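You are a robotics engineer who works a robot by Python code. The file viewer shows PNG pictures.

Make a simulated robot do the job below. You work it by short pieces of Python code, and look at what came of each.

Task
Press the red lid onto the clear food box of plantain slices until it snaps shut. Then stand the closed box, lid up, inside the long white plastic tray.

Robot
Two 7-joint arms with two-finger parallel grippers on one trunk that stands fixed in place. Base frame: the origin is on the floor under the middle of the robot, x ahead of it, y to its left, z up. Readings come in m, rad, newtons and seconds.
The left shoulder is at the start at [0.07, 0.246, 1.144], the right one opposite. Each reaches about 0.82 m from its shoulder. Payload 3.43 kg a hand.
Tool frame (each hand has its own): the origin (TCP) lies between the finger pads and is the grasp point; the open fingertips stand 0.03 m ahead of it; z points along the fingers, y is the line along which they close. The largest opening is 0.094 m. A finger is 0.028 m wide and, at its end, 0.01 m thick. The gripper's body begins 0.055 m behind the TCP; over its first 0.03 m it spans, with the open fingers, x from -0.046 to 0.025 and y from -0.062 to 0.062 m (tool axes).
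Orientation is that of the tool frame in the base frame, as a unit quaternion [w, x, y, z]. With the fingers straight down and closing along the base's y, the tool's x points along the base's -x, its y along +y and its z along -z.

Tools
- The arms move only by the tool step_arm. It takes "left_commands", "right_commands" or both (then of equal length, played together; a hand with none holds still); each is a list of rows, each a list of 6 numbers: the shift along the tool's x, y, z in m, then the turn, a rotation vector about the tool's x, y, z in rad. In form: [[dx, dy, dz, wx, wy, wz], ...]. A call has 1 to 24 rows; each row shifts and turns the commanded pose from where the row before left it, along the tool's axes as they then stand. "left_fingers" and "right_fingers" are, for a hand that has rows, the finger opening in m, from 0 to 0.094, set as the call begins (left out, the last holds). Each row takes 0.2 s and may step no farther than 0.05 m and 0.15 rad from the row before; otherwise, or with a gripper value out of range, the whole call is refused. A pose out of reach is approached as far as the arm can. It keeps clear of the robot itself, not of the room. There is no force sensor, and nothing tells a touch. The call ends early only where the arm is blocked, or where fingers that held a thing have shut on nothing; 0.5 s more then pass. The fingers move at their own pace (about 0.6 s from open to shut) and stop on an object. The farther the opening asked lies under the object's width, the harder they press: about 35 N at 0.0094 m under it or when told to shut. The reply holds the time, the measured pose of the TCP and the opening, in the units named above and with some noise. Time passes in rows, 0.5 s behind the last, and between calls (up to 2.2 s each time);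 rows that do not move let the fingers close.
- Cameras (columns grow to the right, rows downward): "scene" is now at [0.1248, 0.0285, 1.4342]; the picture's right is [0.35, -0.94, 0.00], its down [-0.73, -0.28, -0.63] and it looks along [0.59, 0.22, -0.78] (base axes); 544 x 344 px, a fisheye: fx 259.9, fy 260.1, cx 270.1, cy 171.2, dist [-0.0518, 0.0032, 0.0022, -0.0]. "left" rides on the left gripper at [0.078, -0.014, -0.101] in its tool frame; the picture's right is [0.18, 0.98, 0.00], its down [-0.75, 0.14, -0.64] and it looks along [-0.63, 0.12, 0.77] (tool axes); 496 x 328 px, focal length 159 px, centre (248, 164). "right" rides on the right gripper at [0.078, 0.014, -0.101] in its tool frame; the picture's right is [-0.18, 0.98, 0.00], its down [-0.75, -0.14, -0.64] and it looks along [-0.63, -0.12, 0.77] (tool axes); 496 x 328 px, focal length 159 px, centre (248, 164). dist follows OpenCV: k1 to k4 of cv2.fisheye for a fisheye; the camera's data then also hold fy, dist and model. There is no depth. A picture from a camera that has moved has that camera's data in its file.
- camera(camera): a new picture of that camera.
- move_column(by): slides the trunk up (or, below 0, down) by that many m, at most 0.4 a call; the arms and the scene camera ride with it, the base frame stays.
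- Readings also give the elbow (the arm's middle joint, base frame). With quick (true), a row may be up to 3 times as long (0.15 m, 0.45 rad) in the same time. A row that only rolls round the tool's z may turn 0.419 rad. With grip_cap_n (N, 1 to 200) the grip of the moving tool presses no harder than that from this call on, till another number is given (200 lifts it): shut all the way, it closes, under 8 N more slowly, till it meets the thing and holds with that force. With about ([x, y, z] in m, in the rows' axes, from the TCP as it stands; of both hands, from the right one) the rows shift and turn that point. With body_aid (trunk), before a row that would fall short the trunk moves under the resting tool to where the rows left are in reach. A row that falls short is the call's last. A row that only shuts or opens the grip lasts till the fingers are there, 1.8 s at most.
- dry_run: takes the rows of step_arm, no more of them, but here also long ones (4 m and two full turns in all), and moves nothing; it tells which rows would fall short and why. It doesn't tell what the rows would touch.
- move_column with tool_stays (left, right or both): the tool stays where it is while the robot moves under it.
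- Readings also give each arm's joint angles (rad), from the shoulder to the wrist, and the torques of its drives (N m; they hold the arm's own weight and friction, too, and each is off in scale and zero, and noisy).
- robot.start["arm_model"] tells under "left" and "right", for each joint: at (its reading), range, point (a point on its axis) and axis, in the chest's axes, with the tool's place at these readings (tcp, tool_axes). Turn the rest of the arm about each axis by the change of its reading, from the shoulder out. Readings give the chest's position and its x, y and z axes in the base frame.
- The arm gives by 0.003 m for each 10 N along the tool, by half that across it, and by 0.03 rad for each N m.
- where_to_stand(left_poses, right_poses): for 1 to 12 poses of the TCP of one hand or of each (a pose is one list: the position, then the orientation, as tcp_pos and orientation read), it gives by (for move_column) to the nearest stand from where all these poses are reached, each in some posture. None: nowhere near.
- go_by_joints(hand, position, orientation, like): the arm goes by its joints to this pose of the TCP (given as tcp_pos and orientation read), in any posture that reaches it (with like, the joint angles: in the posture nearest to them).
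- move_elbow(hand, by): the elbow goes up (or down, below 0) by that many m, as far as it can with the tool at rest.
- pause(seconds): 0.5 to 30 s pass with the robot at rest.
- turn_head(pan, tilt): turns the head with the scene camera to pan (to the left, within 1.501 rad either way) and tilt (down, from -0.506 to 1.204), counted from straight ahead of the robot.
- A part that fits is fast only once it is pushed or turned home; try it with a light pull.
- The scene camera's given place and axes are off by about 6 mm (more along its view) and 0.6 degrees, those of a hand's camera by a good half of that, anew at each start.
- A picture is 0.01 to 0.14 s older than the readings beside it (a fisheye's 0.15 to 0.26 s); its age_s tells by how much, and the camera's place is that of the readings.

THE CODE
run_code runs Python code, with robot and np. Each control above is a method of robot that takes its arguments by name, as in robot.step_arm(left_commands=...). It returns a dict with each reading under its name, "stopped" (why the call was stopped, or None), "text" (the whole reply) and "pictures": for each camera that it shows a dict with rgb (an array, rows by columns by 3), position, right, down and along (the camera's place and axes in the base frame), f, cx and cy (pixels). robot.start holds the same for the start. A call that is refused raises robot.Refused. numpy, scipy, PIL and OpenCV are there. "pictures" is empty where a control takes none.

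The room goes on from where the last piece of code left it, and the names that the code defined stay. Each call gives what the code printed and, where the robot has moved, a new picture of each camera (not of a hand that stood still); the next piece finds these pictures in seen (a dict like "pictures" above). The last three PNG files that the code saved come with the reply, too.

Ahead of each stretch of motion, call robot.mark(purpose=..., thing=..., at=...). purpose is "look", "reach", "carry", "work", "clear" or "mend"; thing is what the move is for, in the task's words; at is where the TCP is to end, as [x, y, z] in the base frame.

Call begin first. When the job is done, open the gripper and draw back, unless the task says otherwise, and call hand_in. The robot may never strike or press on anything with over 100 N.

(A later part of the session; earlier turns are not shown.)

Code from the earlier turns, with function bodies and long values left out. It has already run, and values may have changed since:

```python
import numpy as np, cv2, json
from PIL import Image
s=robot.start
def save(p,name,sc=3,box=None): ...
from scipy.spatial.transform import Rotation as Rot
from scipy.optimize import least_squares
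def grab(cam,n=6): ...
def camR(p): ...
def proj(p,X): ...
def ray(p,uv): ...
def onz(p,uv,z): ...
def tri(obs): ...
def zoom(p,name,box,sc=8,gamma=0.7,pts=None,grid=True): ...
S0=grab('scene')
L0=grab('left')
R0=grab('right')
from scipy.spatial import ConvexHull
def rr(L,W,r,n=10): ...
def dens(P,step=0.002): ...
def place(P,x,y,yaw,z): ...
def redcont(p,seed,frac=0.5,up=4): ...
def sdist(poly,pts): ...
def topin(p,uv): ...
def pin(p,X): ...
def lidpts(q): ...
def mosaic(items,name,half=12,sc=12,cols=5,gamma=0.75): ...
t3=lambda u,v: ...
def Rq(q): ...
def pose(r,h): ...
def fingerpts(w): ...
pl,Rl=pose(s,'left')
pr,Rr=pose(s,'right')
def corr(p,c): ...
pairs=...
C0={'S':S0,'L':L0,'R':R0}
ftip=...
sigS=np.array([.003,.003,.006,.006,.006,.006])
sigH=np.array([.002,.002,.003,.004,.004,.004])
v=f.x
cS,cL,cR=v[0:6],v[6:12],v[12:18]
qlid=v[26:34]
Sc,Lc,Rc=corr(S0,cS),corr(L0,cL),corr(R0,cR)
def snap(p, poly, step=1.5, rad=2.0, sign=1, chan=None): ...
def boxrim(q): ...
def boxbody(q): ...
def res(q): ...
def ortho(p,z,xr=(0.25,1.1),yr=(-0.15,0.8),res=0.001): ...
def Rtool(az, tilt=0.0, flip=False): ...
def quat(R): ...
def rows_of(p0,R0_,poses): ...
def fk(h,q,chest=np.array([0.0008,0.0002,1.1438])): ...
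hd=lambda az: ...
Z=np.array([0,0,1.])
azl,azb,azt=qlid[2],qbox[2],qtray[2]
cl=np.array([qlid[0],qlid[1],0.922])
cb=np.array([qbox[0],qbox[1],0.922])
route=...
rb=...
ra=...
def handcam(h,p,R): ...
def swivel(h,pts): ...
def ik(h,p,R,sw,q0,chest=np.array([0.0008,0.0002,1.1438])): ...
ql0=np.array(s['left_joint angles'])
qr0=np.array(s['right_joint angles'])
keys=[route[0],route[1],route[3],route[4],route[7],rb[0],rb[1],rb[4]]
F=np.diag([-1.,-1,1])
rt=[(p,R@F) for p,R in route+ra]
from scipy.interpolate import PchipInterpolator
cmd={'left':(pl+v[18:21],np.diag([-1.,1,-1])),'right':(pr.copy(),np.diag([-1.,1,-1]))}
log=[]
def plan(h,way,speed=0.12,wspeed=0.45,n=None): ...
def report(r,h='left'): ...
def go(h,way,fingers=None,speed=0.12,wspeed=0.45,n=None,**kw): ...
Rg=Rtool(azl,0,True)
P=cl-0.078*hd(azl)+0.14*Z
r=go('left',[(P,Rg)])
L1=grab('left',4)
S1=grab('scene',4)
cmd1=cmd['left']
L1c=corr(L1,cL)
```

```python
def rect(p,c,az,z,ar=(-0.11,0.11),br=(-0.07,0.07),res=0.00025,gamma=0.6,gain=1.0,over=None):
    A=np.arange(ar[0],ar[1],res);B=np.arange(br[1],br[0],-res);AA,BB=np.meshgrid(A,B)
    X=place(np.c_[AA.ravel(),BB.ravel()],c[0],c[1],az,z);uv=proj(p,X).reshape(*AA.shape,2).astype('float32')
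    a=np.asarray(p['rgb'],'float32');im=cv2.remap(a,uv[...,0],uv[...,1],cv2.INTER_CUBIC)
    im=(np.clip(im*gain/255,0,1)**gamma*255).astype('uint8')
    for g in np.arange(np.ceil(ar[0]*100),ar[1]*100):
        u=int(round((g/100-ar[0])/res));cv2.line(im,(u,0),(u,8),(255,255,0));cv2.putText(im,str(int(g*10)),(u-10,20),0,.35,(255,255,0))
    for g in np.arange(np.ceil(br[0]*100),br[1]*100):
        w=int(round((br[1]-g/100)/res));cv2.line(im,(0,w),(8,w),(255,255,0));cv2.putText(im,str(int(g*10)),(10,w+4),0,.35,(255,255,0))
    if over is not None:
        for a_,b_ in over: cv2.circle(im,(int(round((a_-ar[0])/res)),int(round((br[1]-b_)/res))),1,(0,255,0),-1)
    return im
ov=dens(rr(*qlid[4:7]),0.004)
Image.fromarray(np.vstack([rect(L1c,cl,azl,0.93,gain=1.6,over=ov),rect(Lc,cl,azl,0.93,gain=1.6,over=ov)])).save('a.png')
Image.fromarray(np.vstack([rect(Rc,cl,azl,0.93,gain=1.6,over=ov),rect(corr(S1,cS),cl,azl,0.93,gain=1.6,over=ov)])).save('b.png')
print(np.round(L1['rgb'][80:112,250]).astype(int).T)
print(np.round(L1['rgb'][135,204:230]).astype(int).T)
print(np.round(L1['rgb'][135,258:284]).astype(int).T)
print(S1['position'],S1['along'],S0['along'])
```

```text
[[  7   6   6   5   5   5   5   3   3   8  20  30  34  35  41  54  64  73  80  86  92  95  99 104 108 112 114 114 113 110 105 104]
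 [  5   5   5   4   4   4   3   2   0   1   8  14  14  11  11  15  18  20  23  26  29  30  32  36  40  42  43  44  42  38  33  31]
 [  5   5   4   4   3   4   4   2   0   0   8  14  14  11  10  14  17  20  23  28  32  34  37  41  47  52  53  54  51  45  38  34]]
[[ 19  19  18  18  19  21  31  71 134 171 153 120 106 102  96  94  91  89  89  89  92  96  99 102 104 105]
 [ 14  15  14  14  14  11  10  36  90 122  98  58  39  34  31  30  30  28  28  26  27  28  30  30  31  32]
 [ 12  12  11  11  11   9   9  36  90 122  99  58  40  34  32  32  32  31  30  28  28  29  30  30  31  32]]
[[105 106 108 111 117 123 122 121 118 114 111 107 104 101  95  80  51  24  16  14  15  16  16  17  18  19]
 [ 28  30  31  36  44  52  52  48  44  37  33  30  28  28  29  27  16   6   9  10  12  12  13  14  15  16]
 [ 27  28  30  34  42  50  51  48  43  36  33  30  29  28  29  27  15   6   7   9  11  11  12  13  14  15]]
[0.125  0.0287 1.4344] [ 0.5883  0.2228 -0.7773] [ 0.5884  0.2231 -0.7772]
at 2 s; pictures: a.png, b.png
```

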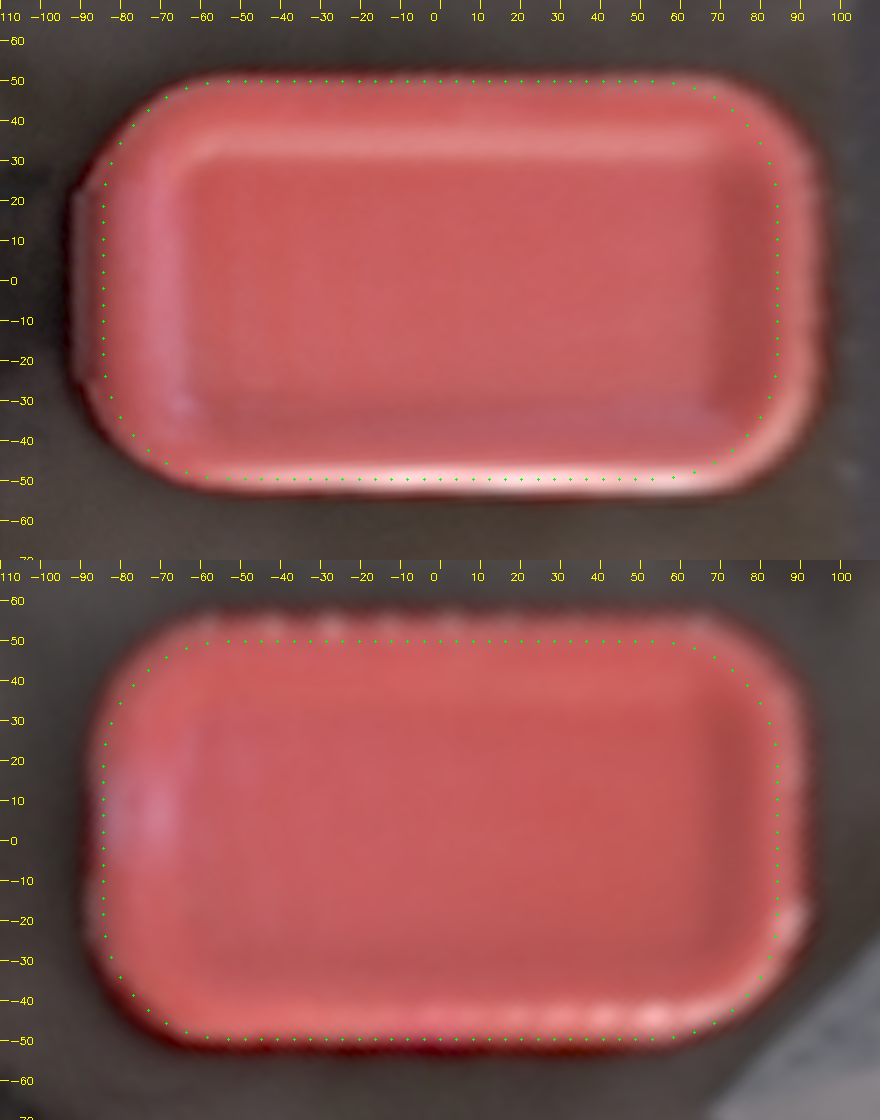

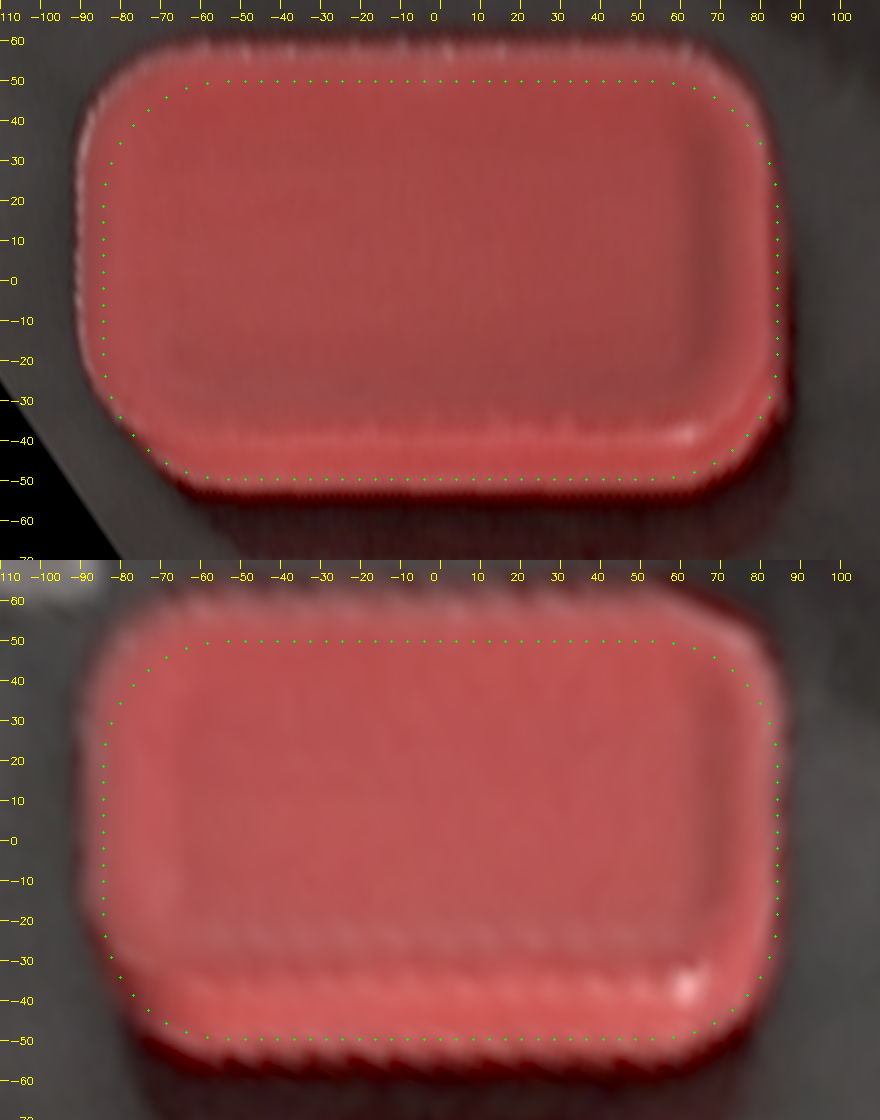

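```python
def lidpts(q,e=0.003):
    x,y,yaw,z,L,W,r,h=q[:8]
    return np.vstack([place(rr(L-2*d,W-2*d,r-d),x,y,yaw,zz) for d,zz in((0,z),(0,z+h-e),(.3*e,z+h-.3*e),(e,z+h))])
def hullpoly(p,X):
    uv=proj(p,X);h=ConvexHull(pin(p,X));Xh=X[h.vertices];return proj(p,np.vstack([dens(Xh,0.02),Xh[:1]]))
def resamp(poly,step):
    d=np.r_[0,np.cumsum(np.linalg.norm(np.diff(poly,axis=0),axis=1))];t=np.arange(0,d[-1],step)
    return np.c_[np.interp(t,d,poly[:,0]),np.interp(t,d,poly[:,1])]
def outline(p,pc,X,rad=2.5,chan=(1,0,0),step=2.0): return snap(p,resamp(hullpoly(pc,X),step*1.01),step=step,rad=rad,chan=chan)
X=lidpts(qlid)
o1=outline(L1,L1c,X);o1=o1[~((o1[:,1]<101)&(o1[:,0]>224)&(o1[:,0]<270))]
o1=np.vstack([o1,snap(L1,[(237,87.6),(264,92.3)],rad=1.5,chan=(1,0,0),step=2)])
views=[('S',S0,outline(S0,Sc,X)),('L',L0,outline(L0,Lc,X)),('R',R0,outline(R0,Rc,X)),('L',L1,o1)]
def BA(views,v0,show=True):
    nv=len(views)-3
    def res(v,show=False):
        cc={'S':v[0:6],'L':v[6:12],'R':v[12:18]}
        C={k:corr(C0[k],cc[k]) for k in cc}
        out=[v[0:6]/sigS,v[6:12]/sigH,v[12:18]/sigH]
        dl,dr,dz,dx=v[18:21],v[21:24],v[24],v[25]; out+=[dl/.0007,dr/.0007,[dz/.001,dx/.0005]]
        X=lidpts(v[26:34]);ex=v[61:].reshape(-1,6);out.append((ex/np.array([.0008]*3+[.0015]*3)).ravel())
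        for i,(k,p,c) in enumerate(views):
            e=sdist(pin(corr(p,cc[k]+(ex[i-3] if i>=3 else 0)),X),topin(p,c)); out.append(np.tanh(e/.7)*.7/0.25/np.sqrt(len(c)/12))
            if show: print(k,round(e.mean(),2),round(e.std(),2),end='; ')
        for c,h,sx,sy,o,uv in ftip:
            t=np.array([sx*(0.014+dx),sy*(0.047+o),0.03+dz]); P=(pl+dl+Rl@t) if h=='l' else (pr+dr+Rr@t)
            out.append((proj(C[c],P)[0]-uv)/0.6)
        Xs=v[34:61].reshape(-1,3)
        for P,(n,o) in zip(Xs,pairs.items()):
            for c,uv in o: out.append((proj(C[c],P)[0]-uv)/0.4)
        out.append((Xs[:2,2]-0.005)/0.005)
        return np.concatenate(out)
    f=least_squares(res,np.r_[v0[:61],np.zeros(6*nv)],x_scale=0.01);res(f.x,True)
    sd=np.sqrt(np.diag(np.linalg.inv(f.jac.T@f.jac)));w=f.x
    print();print(w[:18].reshape(3,6));print(w[18:26]);print('lid',w[26:34],sd[26:34]);print(w[61:].reshape(-1,6));return w
v1=BA(views,v)
L1c=corr(L1,v1[6:12]+v1[61:67]);qlid=v1[26:34]
zoom(L1,'a.png',(185,70,315,200),9,gamma=.55,pts=[o1,proj(L1c,lidpts(qlid))])
```

```text
S -0.12 0.32; L 0.03 0.22; R -0.02 0.24; L 0.29 0.82; 
[[-0.0009  0.0006 -0.0077  0.005  -0.0072  0.0073]
 [-0.0019  0.0032  0.0021  0.0019 -0.0016 -0.0052]
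 [-0.001   0.0011  0.0023  0.0034  0.0021  0.0033]]
[-0.0003  0.0001 -0.0005 -0.0005  0.0007  0.0003  0.0004 -0.    ]
lid [ 0.466   0.4233 -0.7852  0.9254  0.1696  0.0987  0.031   0.0166] [0.0008 0.0008 0.0038 0.0015 0.0007 0.0005 0.0007 0.0008]
[[ 0.0007  0.0007  0.0002 -0.0007  0.0008  0.0001]]
at 2 s; pictures: a.png
```

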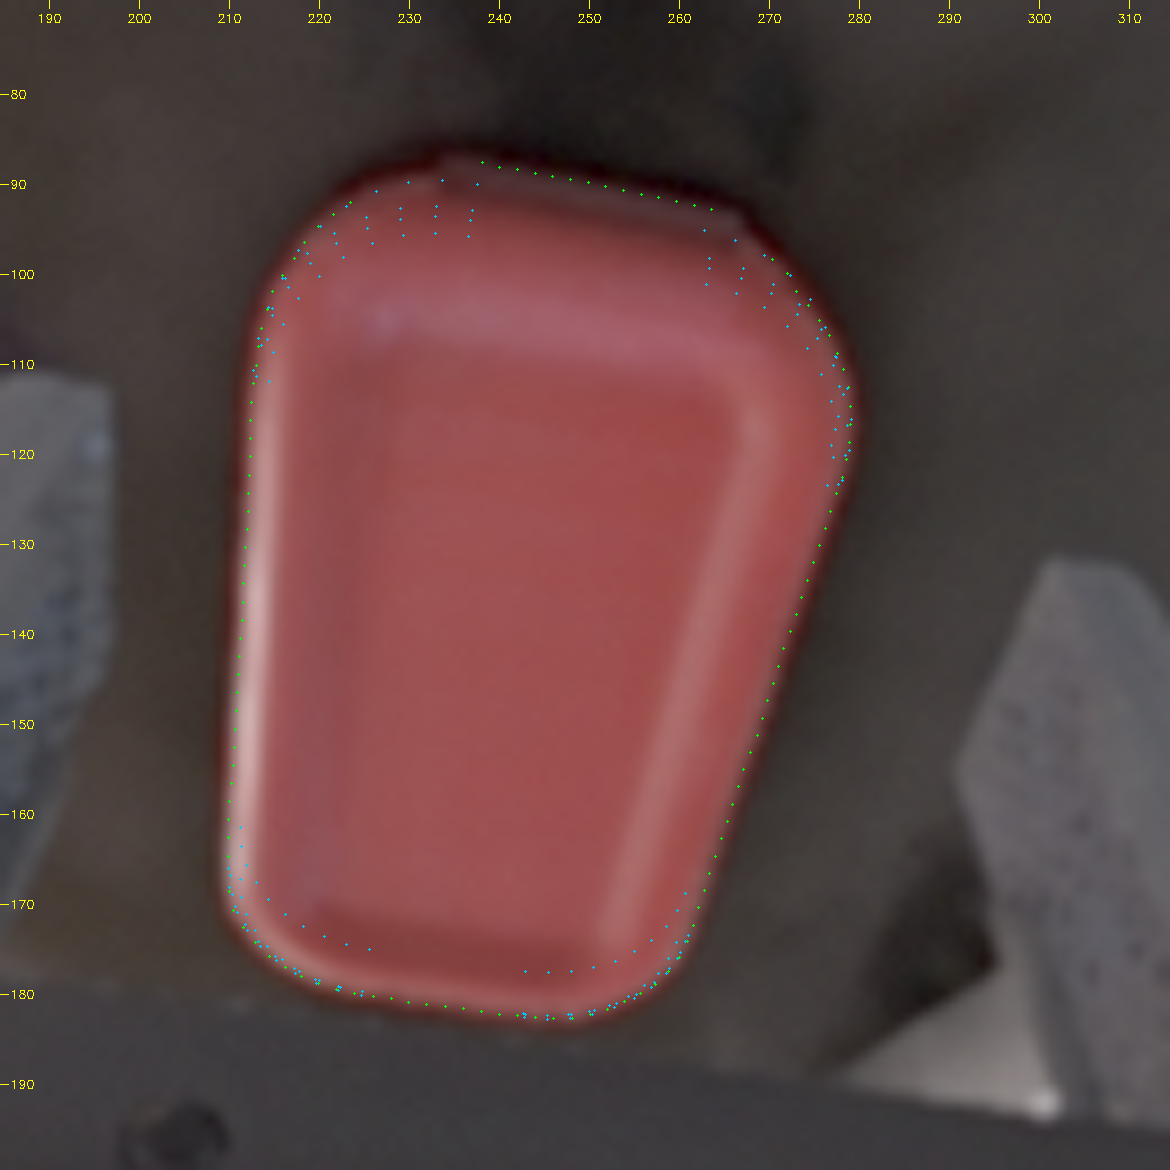

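```python
azl=qlid[2];cl=np.array([qlid[0],qlid[1],0.924]);Rg=Rtool(azl,0,True)
r=go('left',[(cl-0.088*hd(azl)+0.055*Z,Rg)],speed=0.09)
L2=grab('left',4);S2=grab('scene',4);cmd2=cmd['left'];r2=r
L2c=corr(L2,v1[6:12])
zoom(L2,'a.png',(170,95,330,200),8,gamma=.55,pts=[proj(L2c,lidpts(qlid))])
```

```text
t 3.8 stop None pos [0.4031 0.4869 0.9784] err mm [-0.6  1.4 -0.6] rot err [-0.0026 -0.0011  0.0037] w 0.0939
 q [2.637, 0.105, -0.668, 1.906, 0.572, -0.932, -1.405] tau [11.19, -5.83, -1.66, -5.47, -0.09, 0.07, -0.02] elbow [0.2306, 0.295, 1.3819] chest [0.0009, 0.0004, 1.1439]
at 4 s; pictures: scene, left, a.png
```

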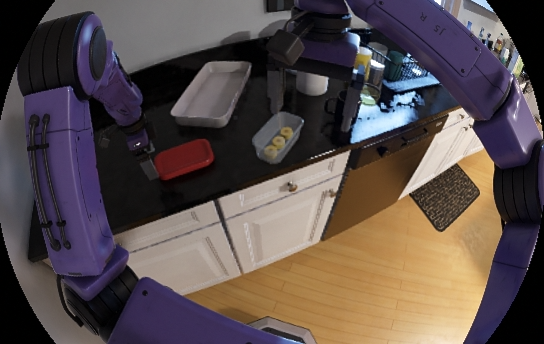

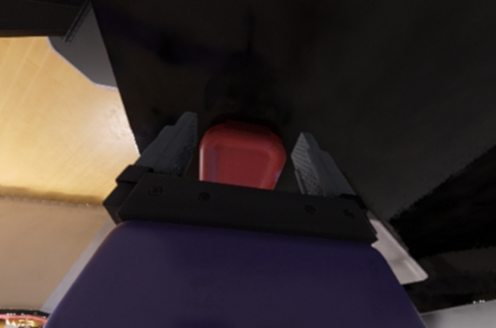

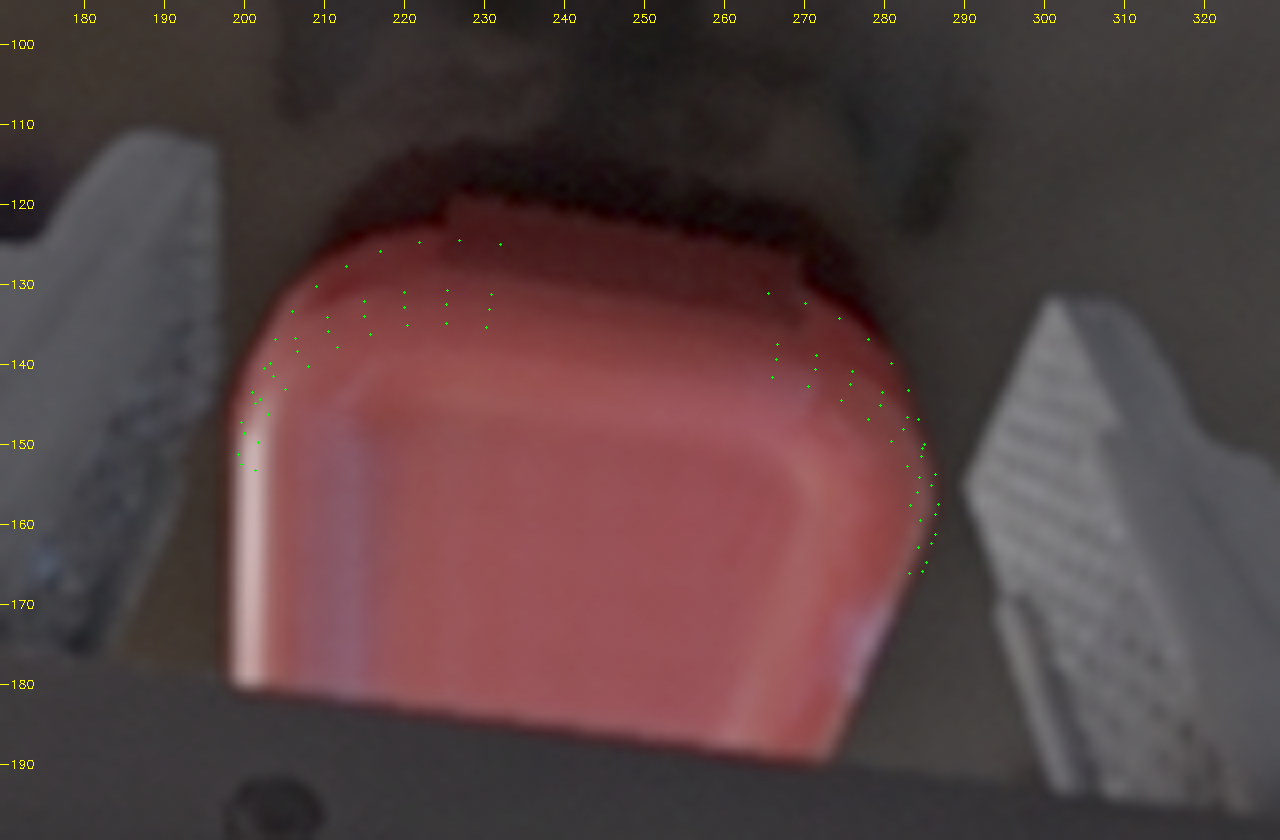

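```python
o2=np.vstack([snap(L2,[(198.7,178),(198.7,147),(201,138),(205,131),(211,125.3),(217,123),(224,122.5)],chan=(1,0,0),step=2),snap(L2,[(271,130),(277,134),(282,141),(285.5,150),(286,158),(284,166),(274.5,187)],chan=(1,0,0),step=2)])
o1b=o1[~((o1[:,1]<101)&(o1[:,0]>230)&(o1[:,0]<268))]
views=views[:3]+[('L',L1,o1b),('L',L2,o2)]
v2=BA(views,v1);qlid=v2[26:34];cS,cL,cR=v2[:6],v2[6:12],v2[12:18]
Sc,Lc,Rc=corr(S0,cS),corr(L0,cL),corr(R0,cR)
L1c=corr(L1,cL+v2[61:67]);L2c=corr(L2,cL+v2[67:73])
def loc(X,q):
    X=np.atleast_2d(X);c,s_=np.cos(q[2]),np.sin(q[2]);d=X[:,:2]-q[:2];return np.c_[c*d[:,0]+s_*d[:,1],-s_*d[:,0]+c*d[:,1],X[:,2]]
for a,b in(((233,86.8),(225,118.7)),((266.5,92.8),(269.7,126.2))):
    X,e=tri([(L1c,a),(L2c,b)]);print(loc(X,qlid),e,loc(onz(L2c,b,0.919),qlid))
print('tcp in lid frame',loc(pose(r2,'left')[0],qlid),loc(cmd2[0],qlid))
zoom(L2,'a.png',(170,95,330,200),8,gamma=.5,pts=[o2,proj(L2c,lidpts(qlid))])
zoom(R0,'b.png',(345,60,405,115),14,gamma=.45)
print(np.round(loc(onz(L2c,o2,qlid[3]+.002),qlid)[:,:2]*1000,1).tolist())
```

```text
S -0.13 0.32; L 0.06 0.24; R -0.04 0.24; L 0.03 0.14; L -0.06 0.26; 
[[-0.0007  0.0004 -0.0083  0.0038 -0.0072  0.0069]
 [-0.0014  0.0033  0.0019  0.0032 -0.0019 -0.0056]
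 [-0.001   0.0012  0.0023  0.0042  0.0016  0.0027]]
[-0.0004  0.0004 -0.0005 -0.0005  0.0005  0.0003  0.0005 -0.    ]
lid [ 0.4658  0.4235 -0.7846  0.9242  0.1699  0.0987  0.0309  0.0169] [0.0007 0.0007 0.0036 0.0013 0.0007 0.0005 0.0006 0.0007]
[[ 0.0005  0.0003  0.0005 -0.0004  0.0007 -0.    ]
 [ 0.0005  0.0009 -0.0006 -0.0005  0.0002 -0.    ]]
[[-0.086  -0.0258  0.9178]] [array([-0.2, -0.1]), array([0.3, 0.1])] [[-0.0866 -0.026   0.919 ]]
[[-0.0875  0.0239  0.919 ]] [array([-0.,  0.]), array([ 0., -0.])] [[-0.0875  0.0238  0.919 ]]
tcp in lid frame [[-0.0892  0.0006  0.9784]] [[-0.0877 -0.      0.979 ]]
[[1.5, -52.3], [-2.4, -52.1], [-6.2, -52.1], [-9.9, -52.1], [-13.6, -52.0], [-17.2, -52.0], [-20.7, -51.8], [-24.1, -51.8], [-27.5, -51.7], [-30.7, -51.7], [-33.9, -51.7], [-37.1, -51.6], [-40.2, -51.6], [-43.2, -51.5], [-46.2, -51.5], [-50.3, -51.5], [-53.1, -51.1], [-55.9, -50.5], [-58.7, -49.9], [-61.3, -48.9], [-62.7, -48.4], [-65.2, -47.4], [-67.7, -46.5], [-70.1, -45.4], [-72.0, -44.2], [-74.1, -42.8], [-76.0, -41.2], [-77.7, -39.5], [-78.9, -37.9], [-80.3, -36.0], [-81.6, -34.2], [-82.5, -32.1], [-83.4, -30.1], [-84.4, -28.1], [-84.8, -26.0], [-85.4, 25.6], [-84.3, 27.7], [-83.4, 29.9], [-82.4, 32.1], [-81.9, 33.1], [-80.3, 35.1], [-78.8, 37.2], [-77.2, 39.3], [-74.5, 41.4], [-72.0, 42.6], [-69.5, 44.1], [-67.3, 45.9], [-64.9, 47.6], [-63.2, 48.8], [-60.6, 50.5], [-57.8, 51.9], [-55.0, 53.1], [-52.0, 53.8], [-49.0, 54.1], [-45.8, 54.4], [-42.7, 54.5], [-39.3, 54.6], [-36.1, 54.6], [-32.8, 54.7], [-29.4, 54.9], [-26.0, 54.7], [-22.6, 54.6], [-19.0, 54.5], [-15.3, 54.8], [-11.6, 54.9], [-7.8, 54.8], [-3.9, 54.9], [0.1, 54.9]]
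at 4 s; pictures: a.png, b.png
```

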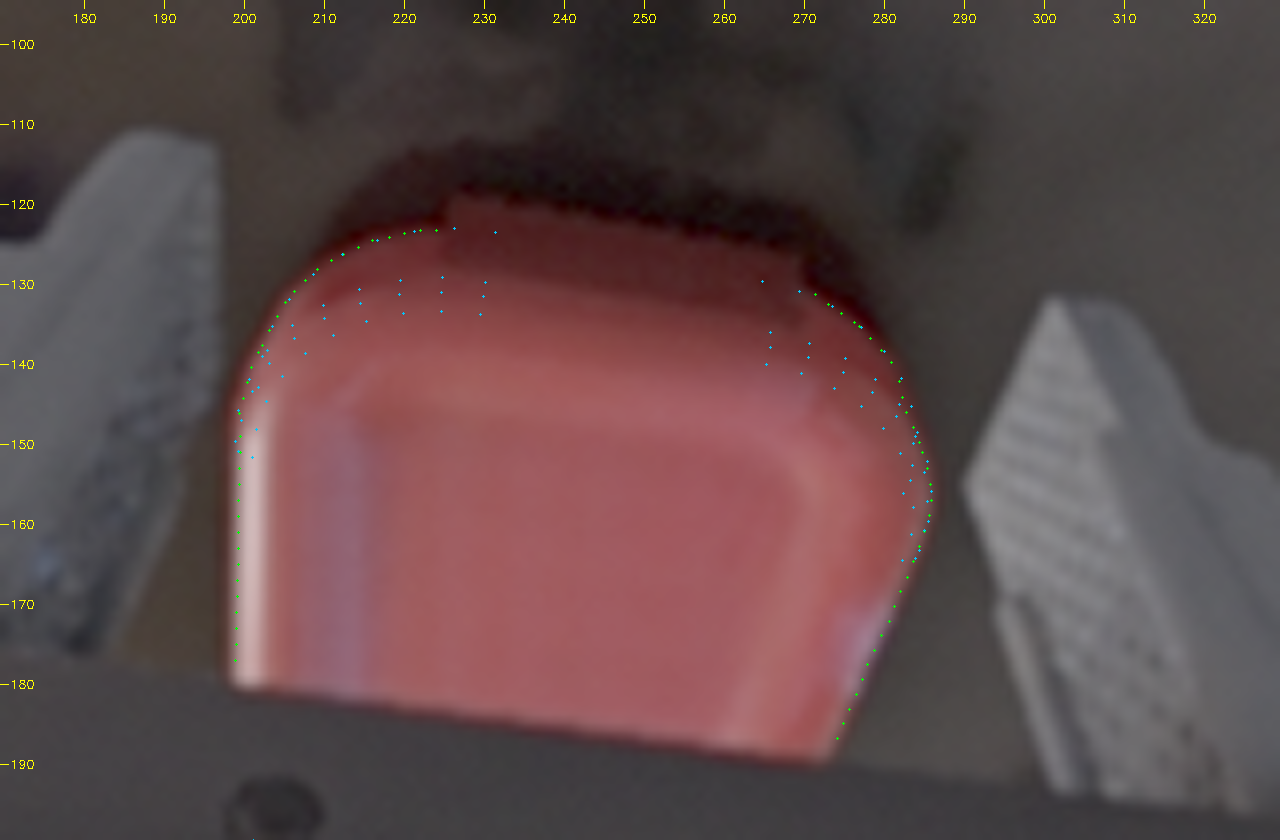

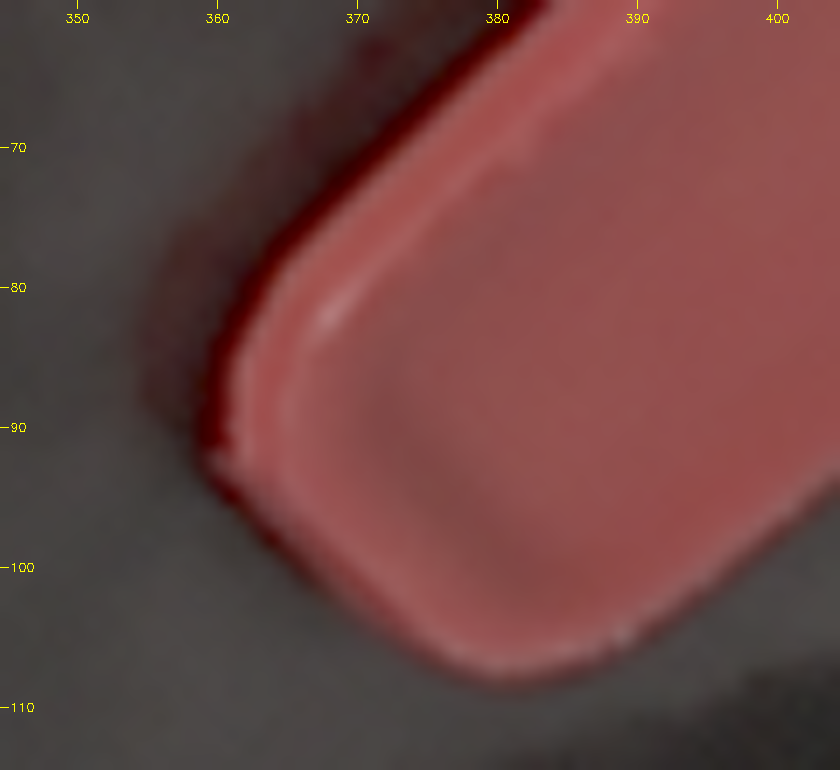

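```python
azl=qlid[2];cl=np.array([qlid[0],qlid[1],0.920]);Rg=Rtool(azl-0.002,0,True)
lat=lambda az:np.array([-np.sin(az),np.cos(az),0])
G=cl-0.0795*hd(azl)-0.0005*lat(azl)+0.033*Z
r=go('left',[(G-0.006*hd(azl)+0.004*Z,Rg),(G,Rg)],speed=0.035)
L3=grab('left',3)
r=go('left',[(G,Rg)],fingers=0.080,n=1,grip_cap_n=14)
L4=grab('left',3);S4=grab('scene',3);R4=grab('right',3)
zoom(L3,'a.png',(170,95,330,200),7,gamma=.55,pts=[proj(corr(L3,cL),lidpts(qlid))])
zoom(L4,'b.png',(170,95,330,200),7,gamma=.55,pts=[proj(corr(L4,cL),lidpts(qlid))])
```

```text
t 5.3 stop None pos [0.4106 0.4808 0.9534] err mm [1.4 1.5 0.4] rot err [-0.0008 -0.0018 -0.0038] w 0.0939
 q [2.585, 0.127, -0.628, 1.902, 0.565, -0.86, -1.422] tau [12.5, -5.58, -1.88, -5.21, -0.07, 0.01, -0.02] elbow [0.2395, 0.2988, 1.374] chest [0.0008, 0.0004, 1.1439]
t 6.3 stop None pos [0.4104 0.4798 0.9546] err mm [1.2 0.5 1.6] rot err [-0.0008 -0.0018 -0.0038] w 0.082
 q [2.585, 0.129, -0.628, 1.906, 0.564, -0.859, -1.424] tau [12.22, -5.7, -1.76, -5.38, -0.02, 0.01, 0.03] elbow [0.2395, 0.2988, 1.374] chest [0.0008, 0.0003, 1.1439]
at 6 s; pictures: scene, left, a.png, b.png
```

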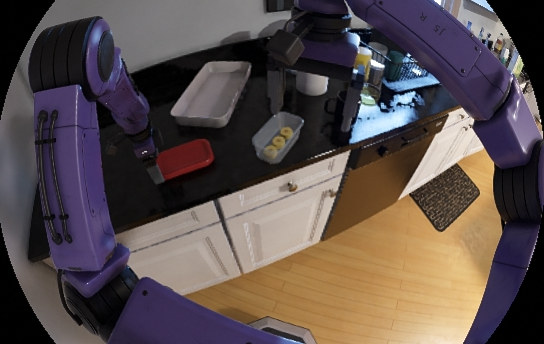

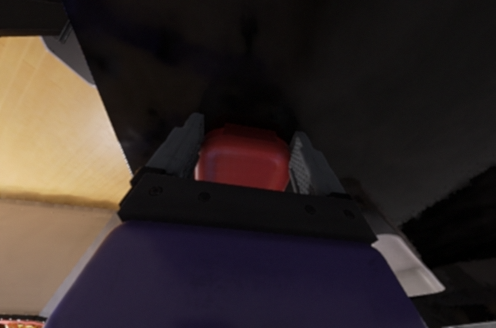

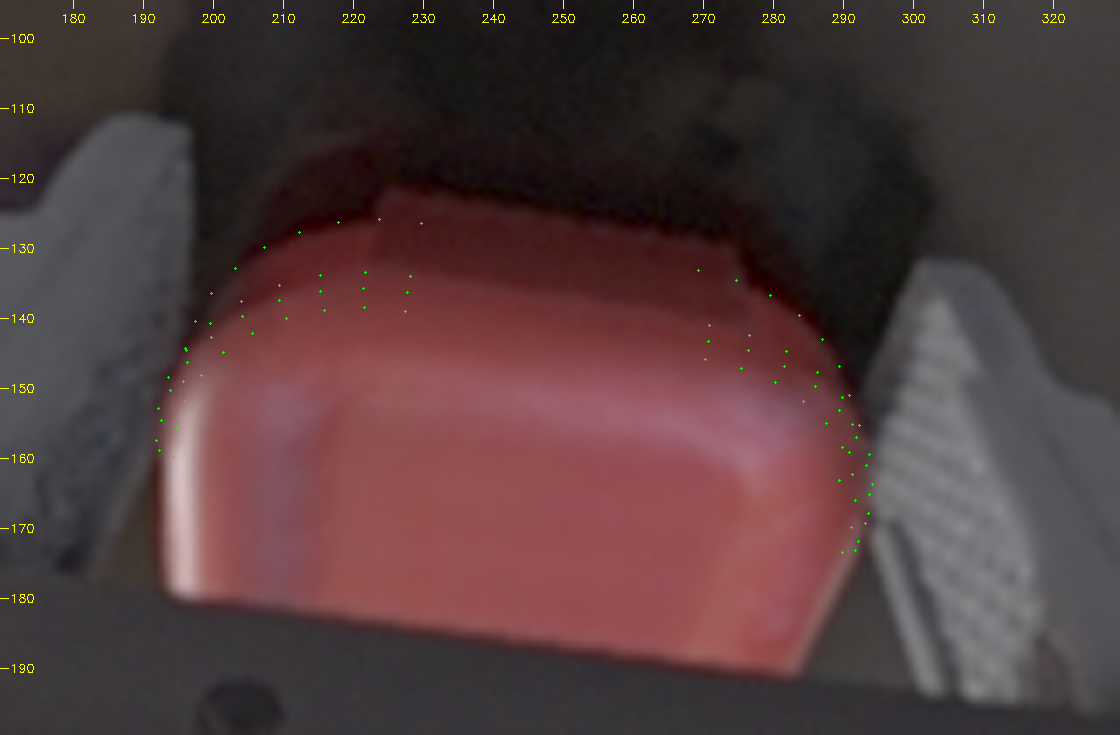

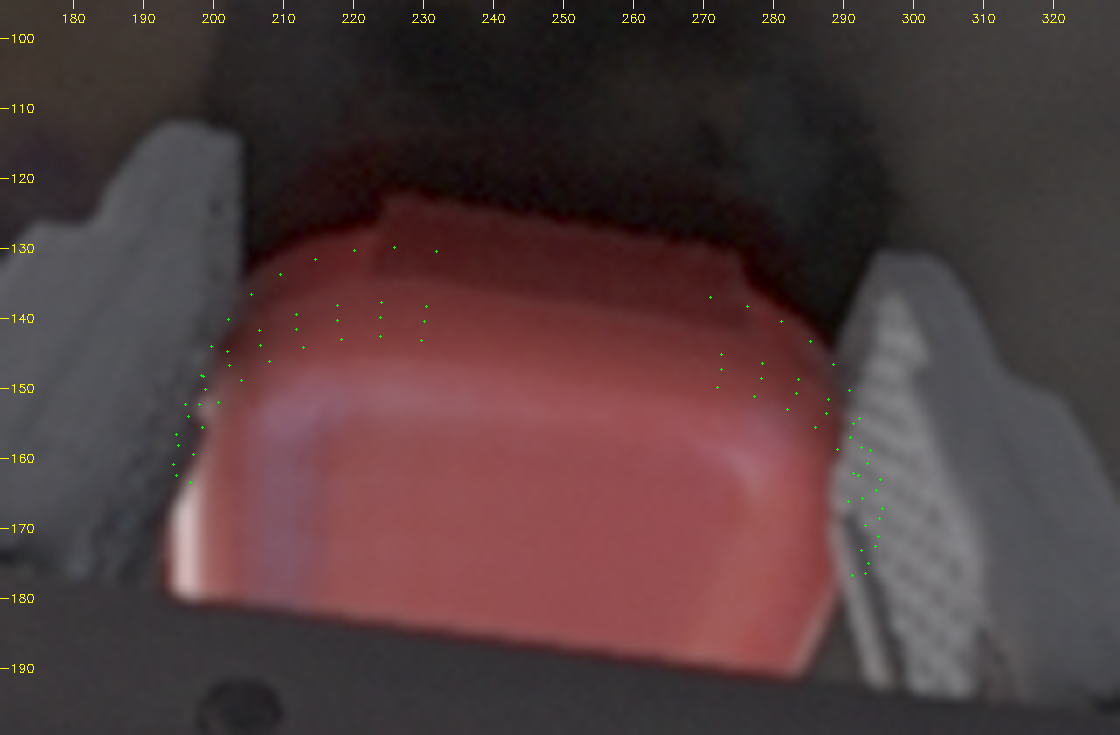

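```python
robot.mark(purpose='carry',thing='red lid',at=[float(x) for x in cb-0.081*hd(azb)+0.075*Z])
r=go('left',[(G+0.02*Z,Rg)],fingers=0.075,speed=0.02)
L5=grab('left',3);S5=grab('scene',3);R5=grab('right',3)
zoom(L5,'a.png',(170,95,330,200),7,gamma=.55)
q=qlid.copy();q[3]+=0.02
zoom(S5,'b.png',(130,120,230,195),10,gamma=.55,pts=[proj(Sc,lidpts(q))])
zoom(R5,'c.png',(350,0,480,120),8,gamma=.55,pts=[proj(Rc,lidpts(q))])
```

```text
t 7.9 stop None pos [0.4096 0.4812 0.9752] err mm [0.4 1.9 2.2] rot err [-0.0026 -0.0011 -0.0038] w 0.0745
 q [2.625, 0.108, -0.642, 1.901, 0.562, -0.918, -1.393] tau [12.35, -6.52, -1.91, -5.98, -0.04, -0.06, 0.02] elbow [0.2308, 0.2961, 1.383] chest [0.0008, 0.0003, 1.1439]
at 8 s; pictures: scene, left, a.png, b.png, c.png
```

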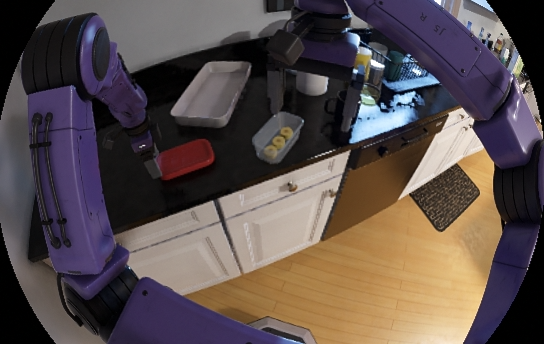

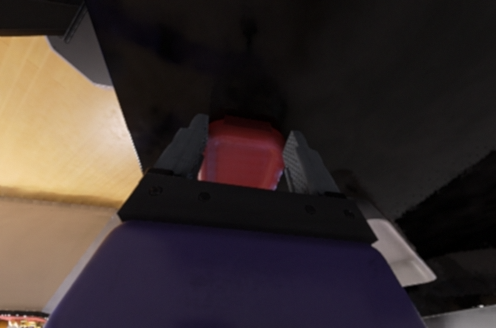

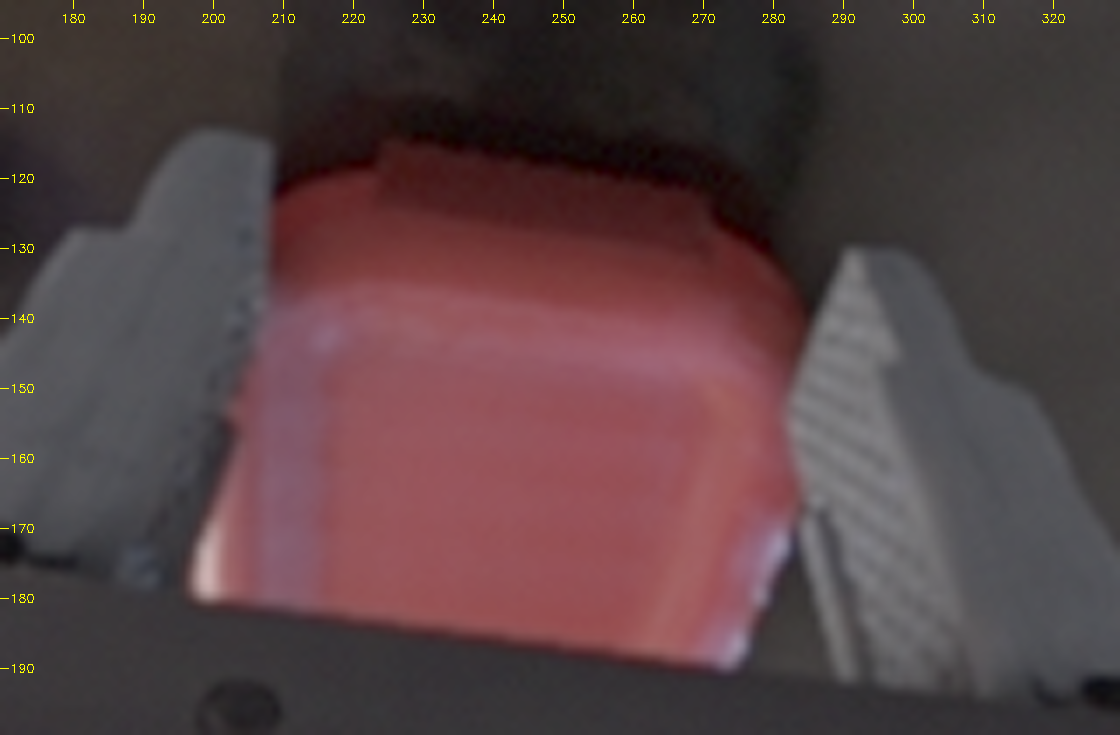

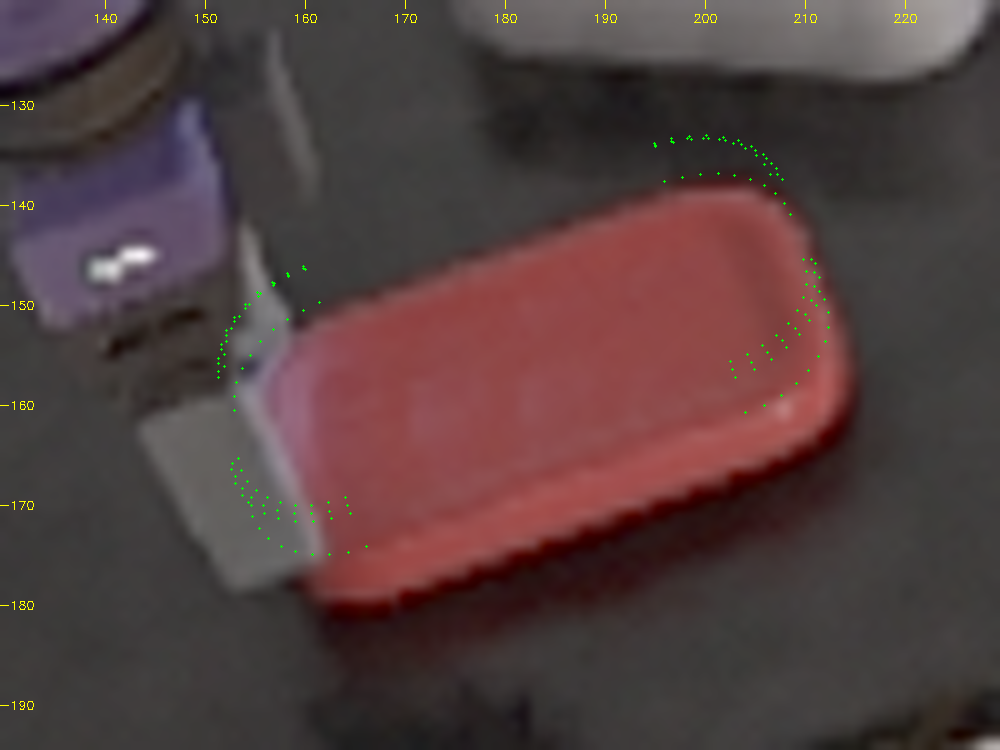

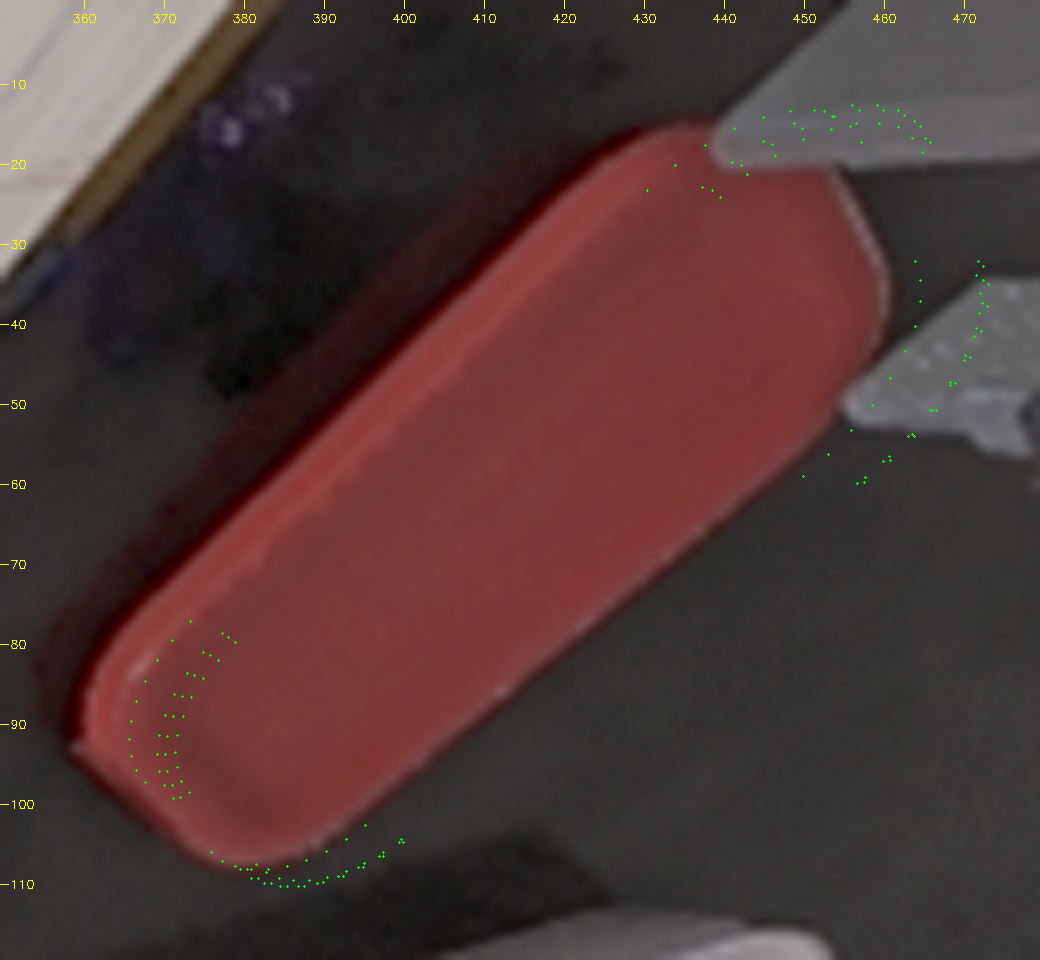

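```python
pg,Rgm=pose(log[-2][1],'left');Fg=fingerpts(0.082)@Rgm.T+pg
zoom(R4,'a.png',(405,0,496,70),12,gamma=.5,pts=[proj(Rc,lidpts(qlid)),proj(Rc,Fg)])
zoom(S4,'b.png',(135,135,195,200),14,gamma=.5,pts=[proj(Sc,lidpts(qlid)),proj(Sc,Fg)])
def fitxy(obs,q0):
    def res(d):
        q=q0.copy();q[:3]+=d;X=lidpts(q);return np.concatenate([sdist(pin(p,X),topin(p,c)) for p,c in obs])
    f=least_squares(res,np.zeros(3),x_scale=.01,loss='soft_l1',f_scale=.3);q=q0.copy();q[:3]+=f.x;return q,np.median(np.abs(f.fun))
for nm,Sx,Rx in(('0',S0,R0),('4',S4,R4),('5',S5,R5)):
    a=outline(Sx,Sc,lidpts(qlid),rad=3);b=outline(Rx,Rc,lidpts(qlid),rad=3)
    q,e=fitxy([(Sc,a[a[:,0]>168]),(Rc,b[b[:,0]<425])],qlid);print(nm,loc(np.r_[q[:2],0],qlid)*1000,q[2]-qlid[2],e)
a=L3['rgb'];Image.fromarray((np.clip(cv2.GaussianBlur(a,(0,0),.7)[60:200,150:350]*6,0,255)).astype('uint8')).resize((1200,840),Image.BICUBIC).save('c.png')
```

```text
0 [[-0.2474 -0.0265  0.    ]] 0.0008213829994673238 0.08857245506879607
4 [[-0.3445 -0.067   0.    ]] 0.0010950107265080833 0.07765336430362879
5 [[ 1.3931 -1.1998  0.    ]] 0.010300826598928281 0.09512551823219084
at 8 s; pictures: a.png, b.png, c.png
```

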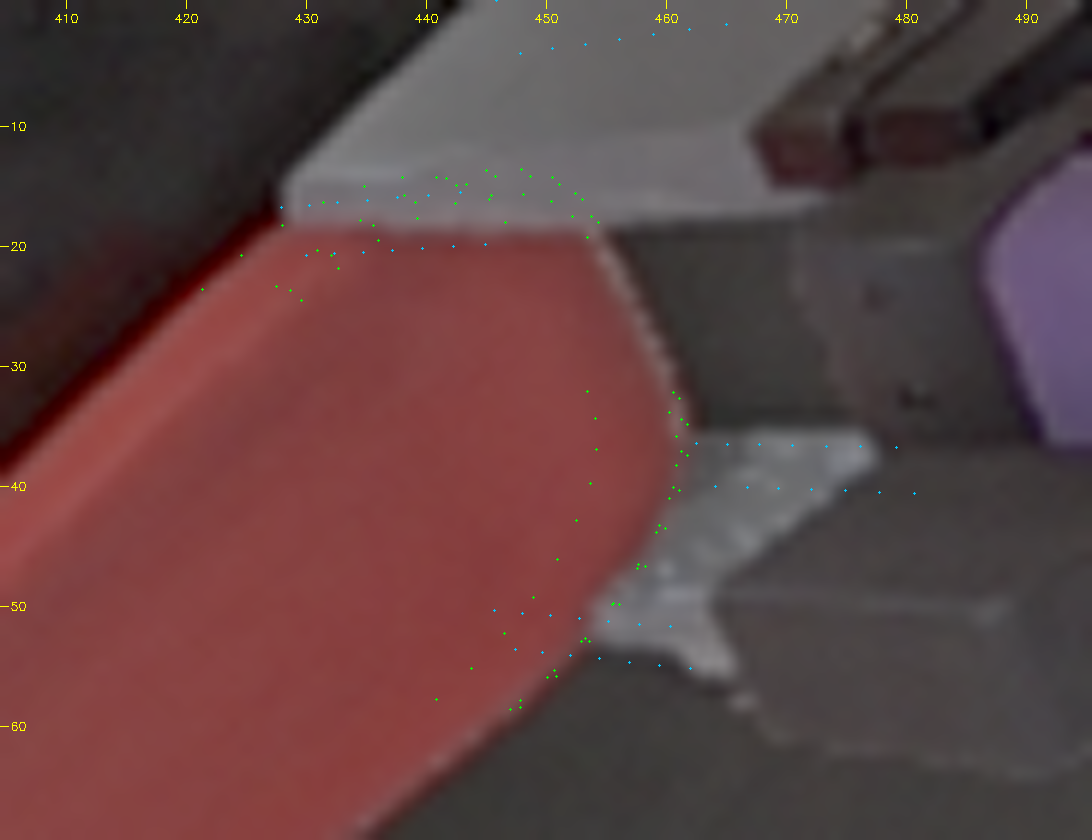

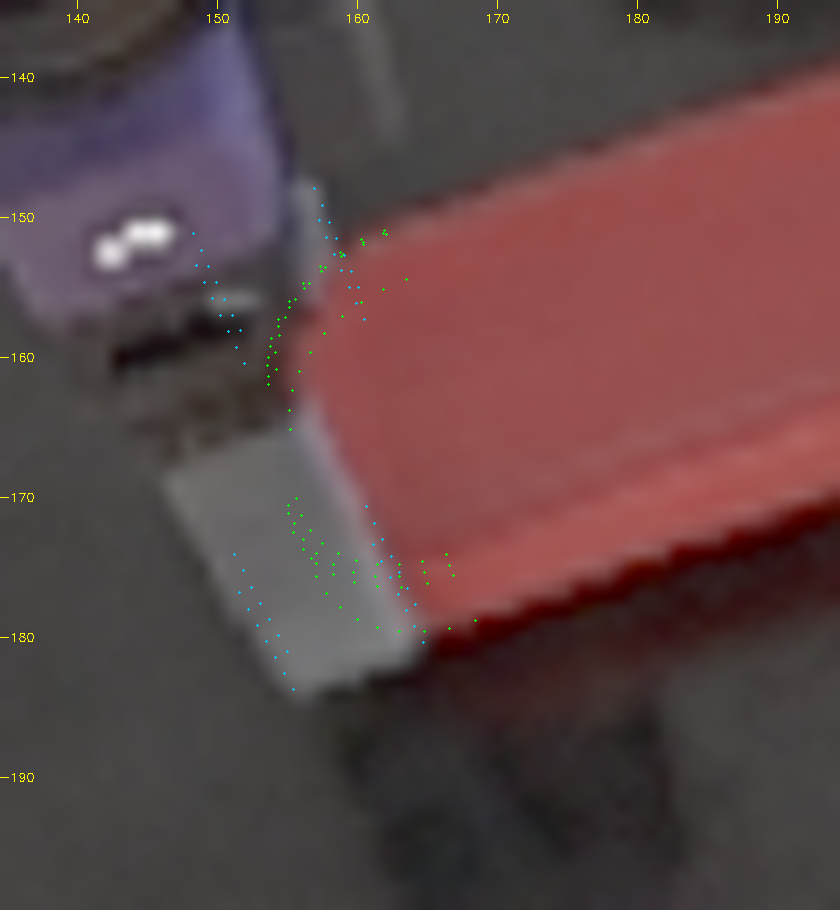

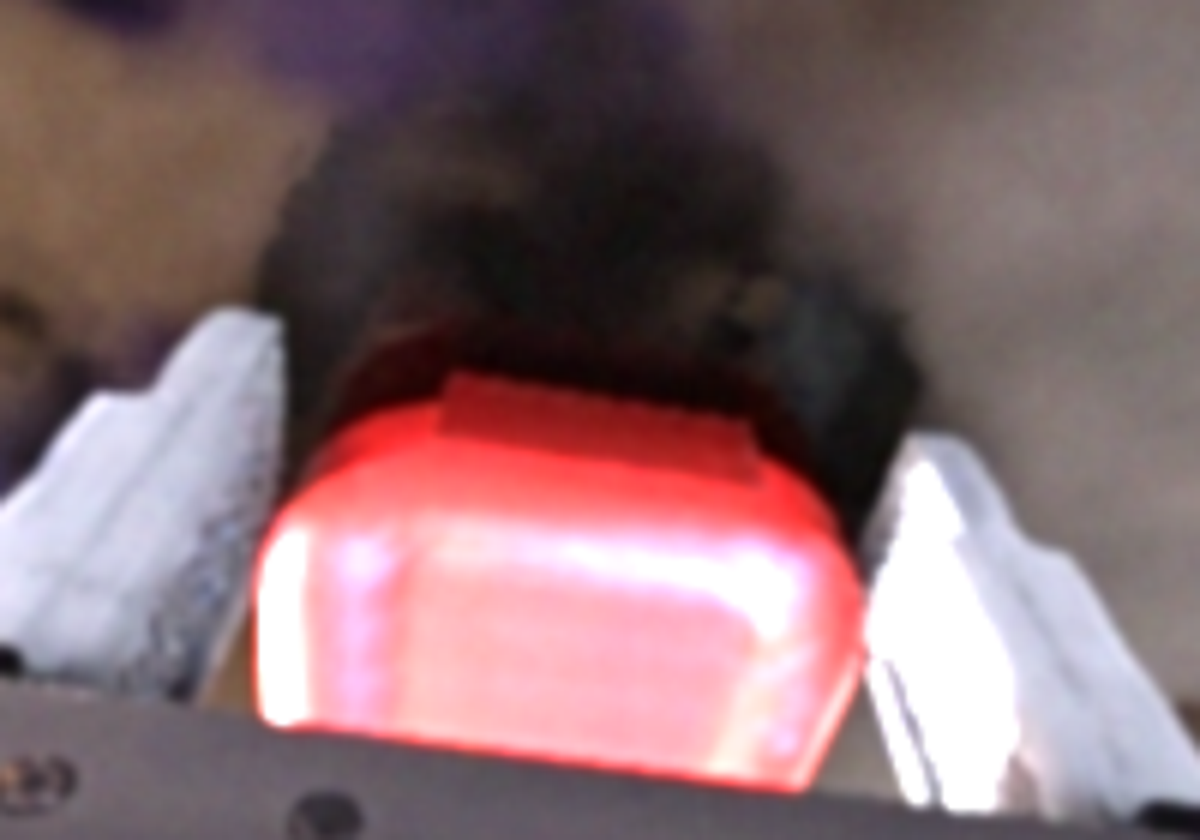

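```python
def strip(ps,box,sc,gamma=.5):
    x0,y0,x1,y1=box
    return np.hstack([cv2.resize((np.clip(np.asarray(p['rgb'],float)/255,0,1)**gamma*255)[y0:y1,x0:x1].astype('uint8'),None,fx=sc,fy=sc,interpolation=cv2.INTER_CUBIC) for p in ps])
Image.fromarray(np.vstack([strip([L2,L3,L4,L5],(275,125,315,185),9),strip([L2,L3,L4,L5],(182,110,222,175),9)])).save('a.png')
def shift(a,b,box):
    x0,y0,x1,y1=box;g=lambda p:np.asarray(p['rgb'],'float32').mean(2)[y0:y1,x0:x1]
    return cv2.findTransformECC(g(a),g(b),np.eye(2,3,dtype='float32'),cv2.MOTION_TRANSLATION)[1][:,2]
print('tray',shift(L3,L4,(405,260,455,305)),'lid',shift(L3,L4,(215,112,282,140)),'edge',shift(L3,L4,(30,20,110,100)),'body',shift(L3,L4,(140,200,360,250)))
print([ (p['age_s'],p['position']) for p in (L3,L4,L5)],S4['age_s'],R4['age_s'])
for c,r in log: 
    p,R,_=fk('left',r['left_joint angles']);print(np.round((p-c[0])*1000,1),np.round((pose(r,'left')[0]-c[0])*1000,1),list(r['pictures']))
print(log[-2][1]['text'])
```

```text
tray [0.0407 0.3494] lid [-0.0218  0.2605] edge [0.425  0.2501] body [ 0.0894 -0.0114]
[(0.025, array([0.3457, 0.5255, 1.0559])), (0.027, array([0.3419, 0.5261, 1.0548])), (0.031, array([0.3448, 0.5265, 1.0758]))] 0.192 0.03
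[0.4 0.2 0.7] [0.5 0.9 0.8] []
[-0.3  1.   0.6] [-0.6  1.4 -0.6] []
[1.7 0.8 2.3] [1.4 1.5 0.4] []
[0.  0.2 1. ] [1.2 0.5 1.6] []
[0.4 0.7 1.1] [0.4 1.9 2.2] []
time: 6.3
left_tcp_pos: [0.4104, 0.4798, 0.9546]
left_orientation: [0.001, 0.385, 0.923, 0.0]
left_width: 0.082
left_joint angles: [2.585, 0.129, -0.628, 1.906, 0.564, -0.859, -1.424]
left_joint torques: [12.22, -5.7, -1.76, -5.38, -0.02, 0.01, 0.03]
left_elbow: [0.2395, 0.2988, 1.374]
right_tcp_pos: [0.417, 0.0782, 1.2348]
right_orientation: [0.0, 0.0, 1.0, 0.0]
right_width: 0.0942
right_joint angles: [2.128, -0.003, 1.744, 1.18, 1.091, 2.464, -2.782]
right_joint torques: [9.16, 4.52, 6.76, -4.13, -0.08, 0.01, -0.07]
right_elbow: [0.3146, -0.2158, 1.3019]
left joints allow a turn about the tool's z of: [2.443, -4.712]
trunk travel left (down, up): [-0.724, 0.116]
chest position: [0.0008, 0.0003, 1.1439]
chest axes: [[1.0, 0.0, -0.0001], [0.0, 1.0, -0.0002], [0.0001, 0.0002, 1.0]]
head pan, tilt: [0.361, 0.89]
at 8 s; pictures: a.png
```

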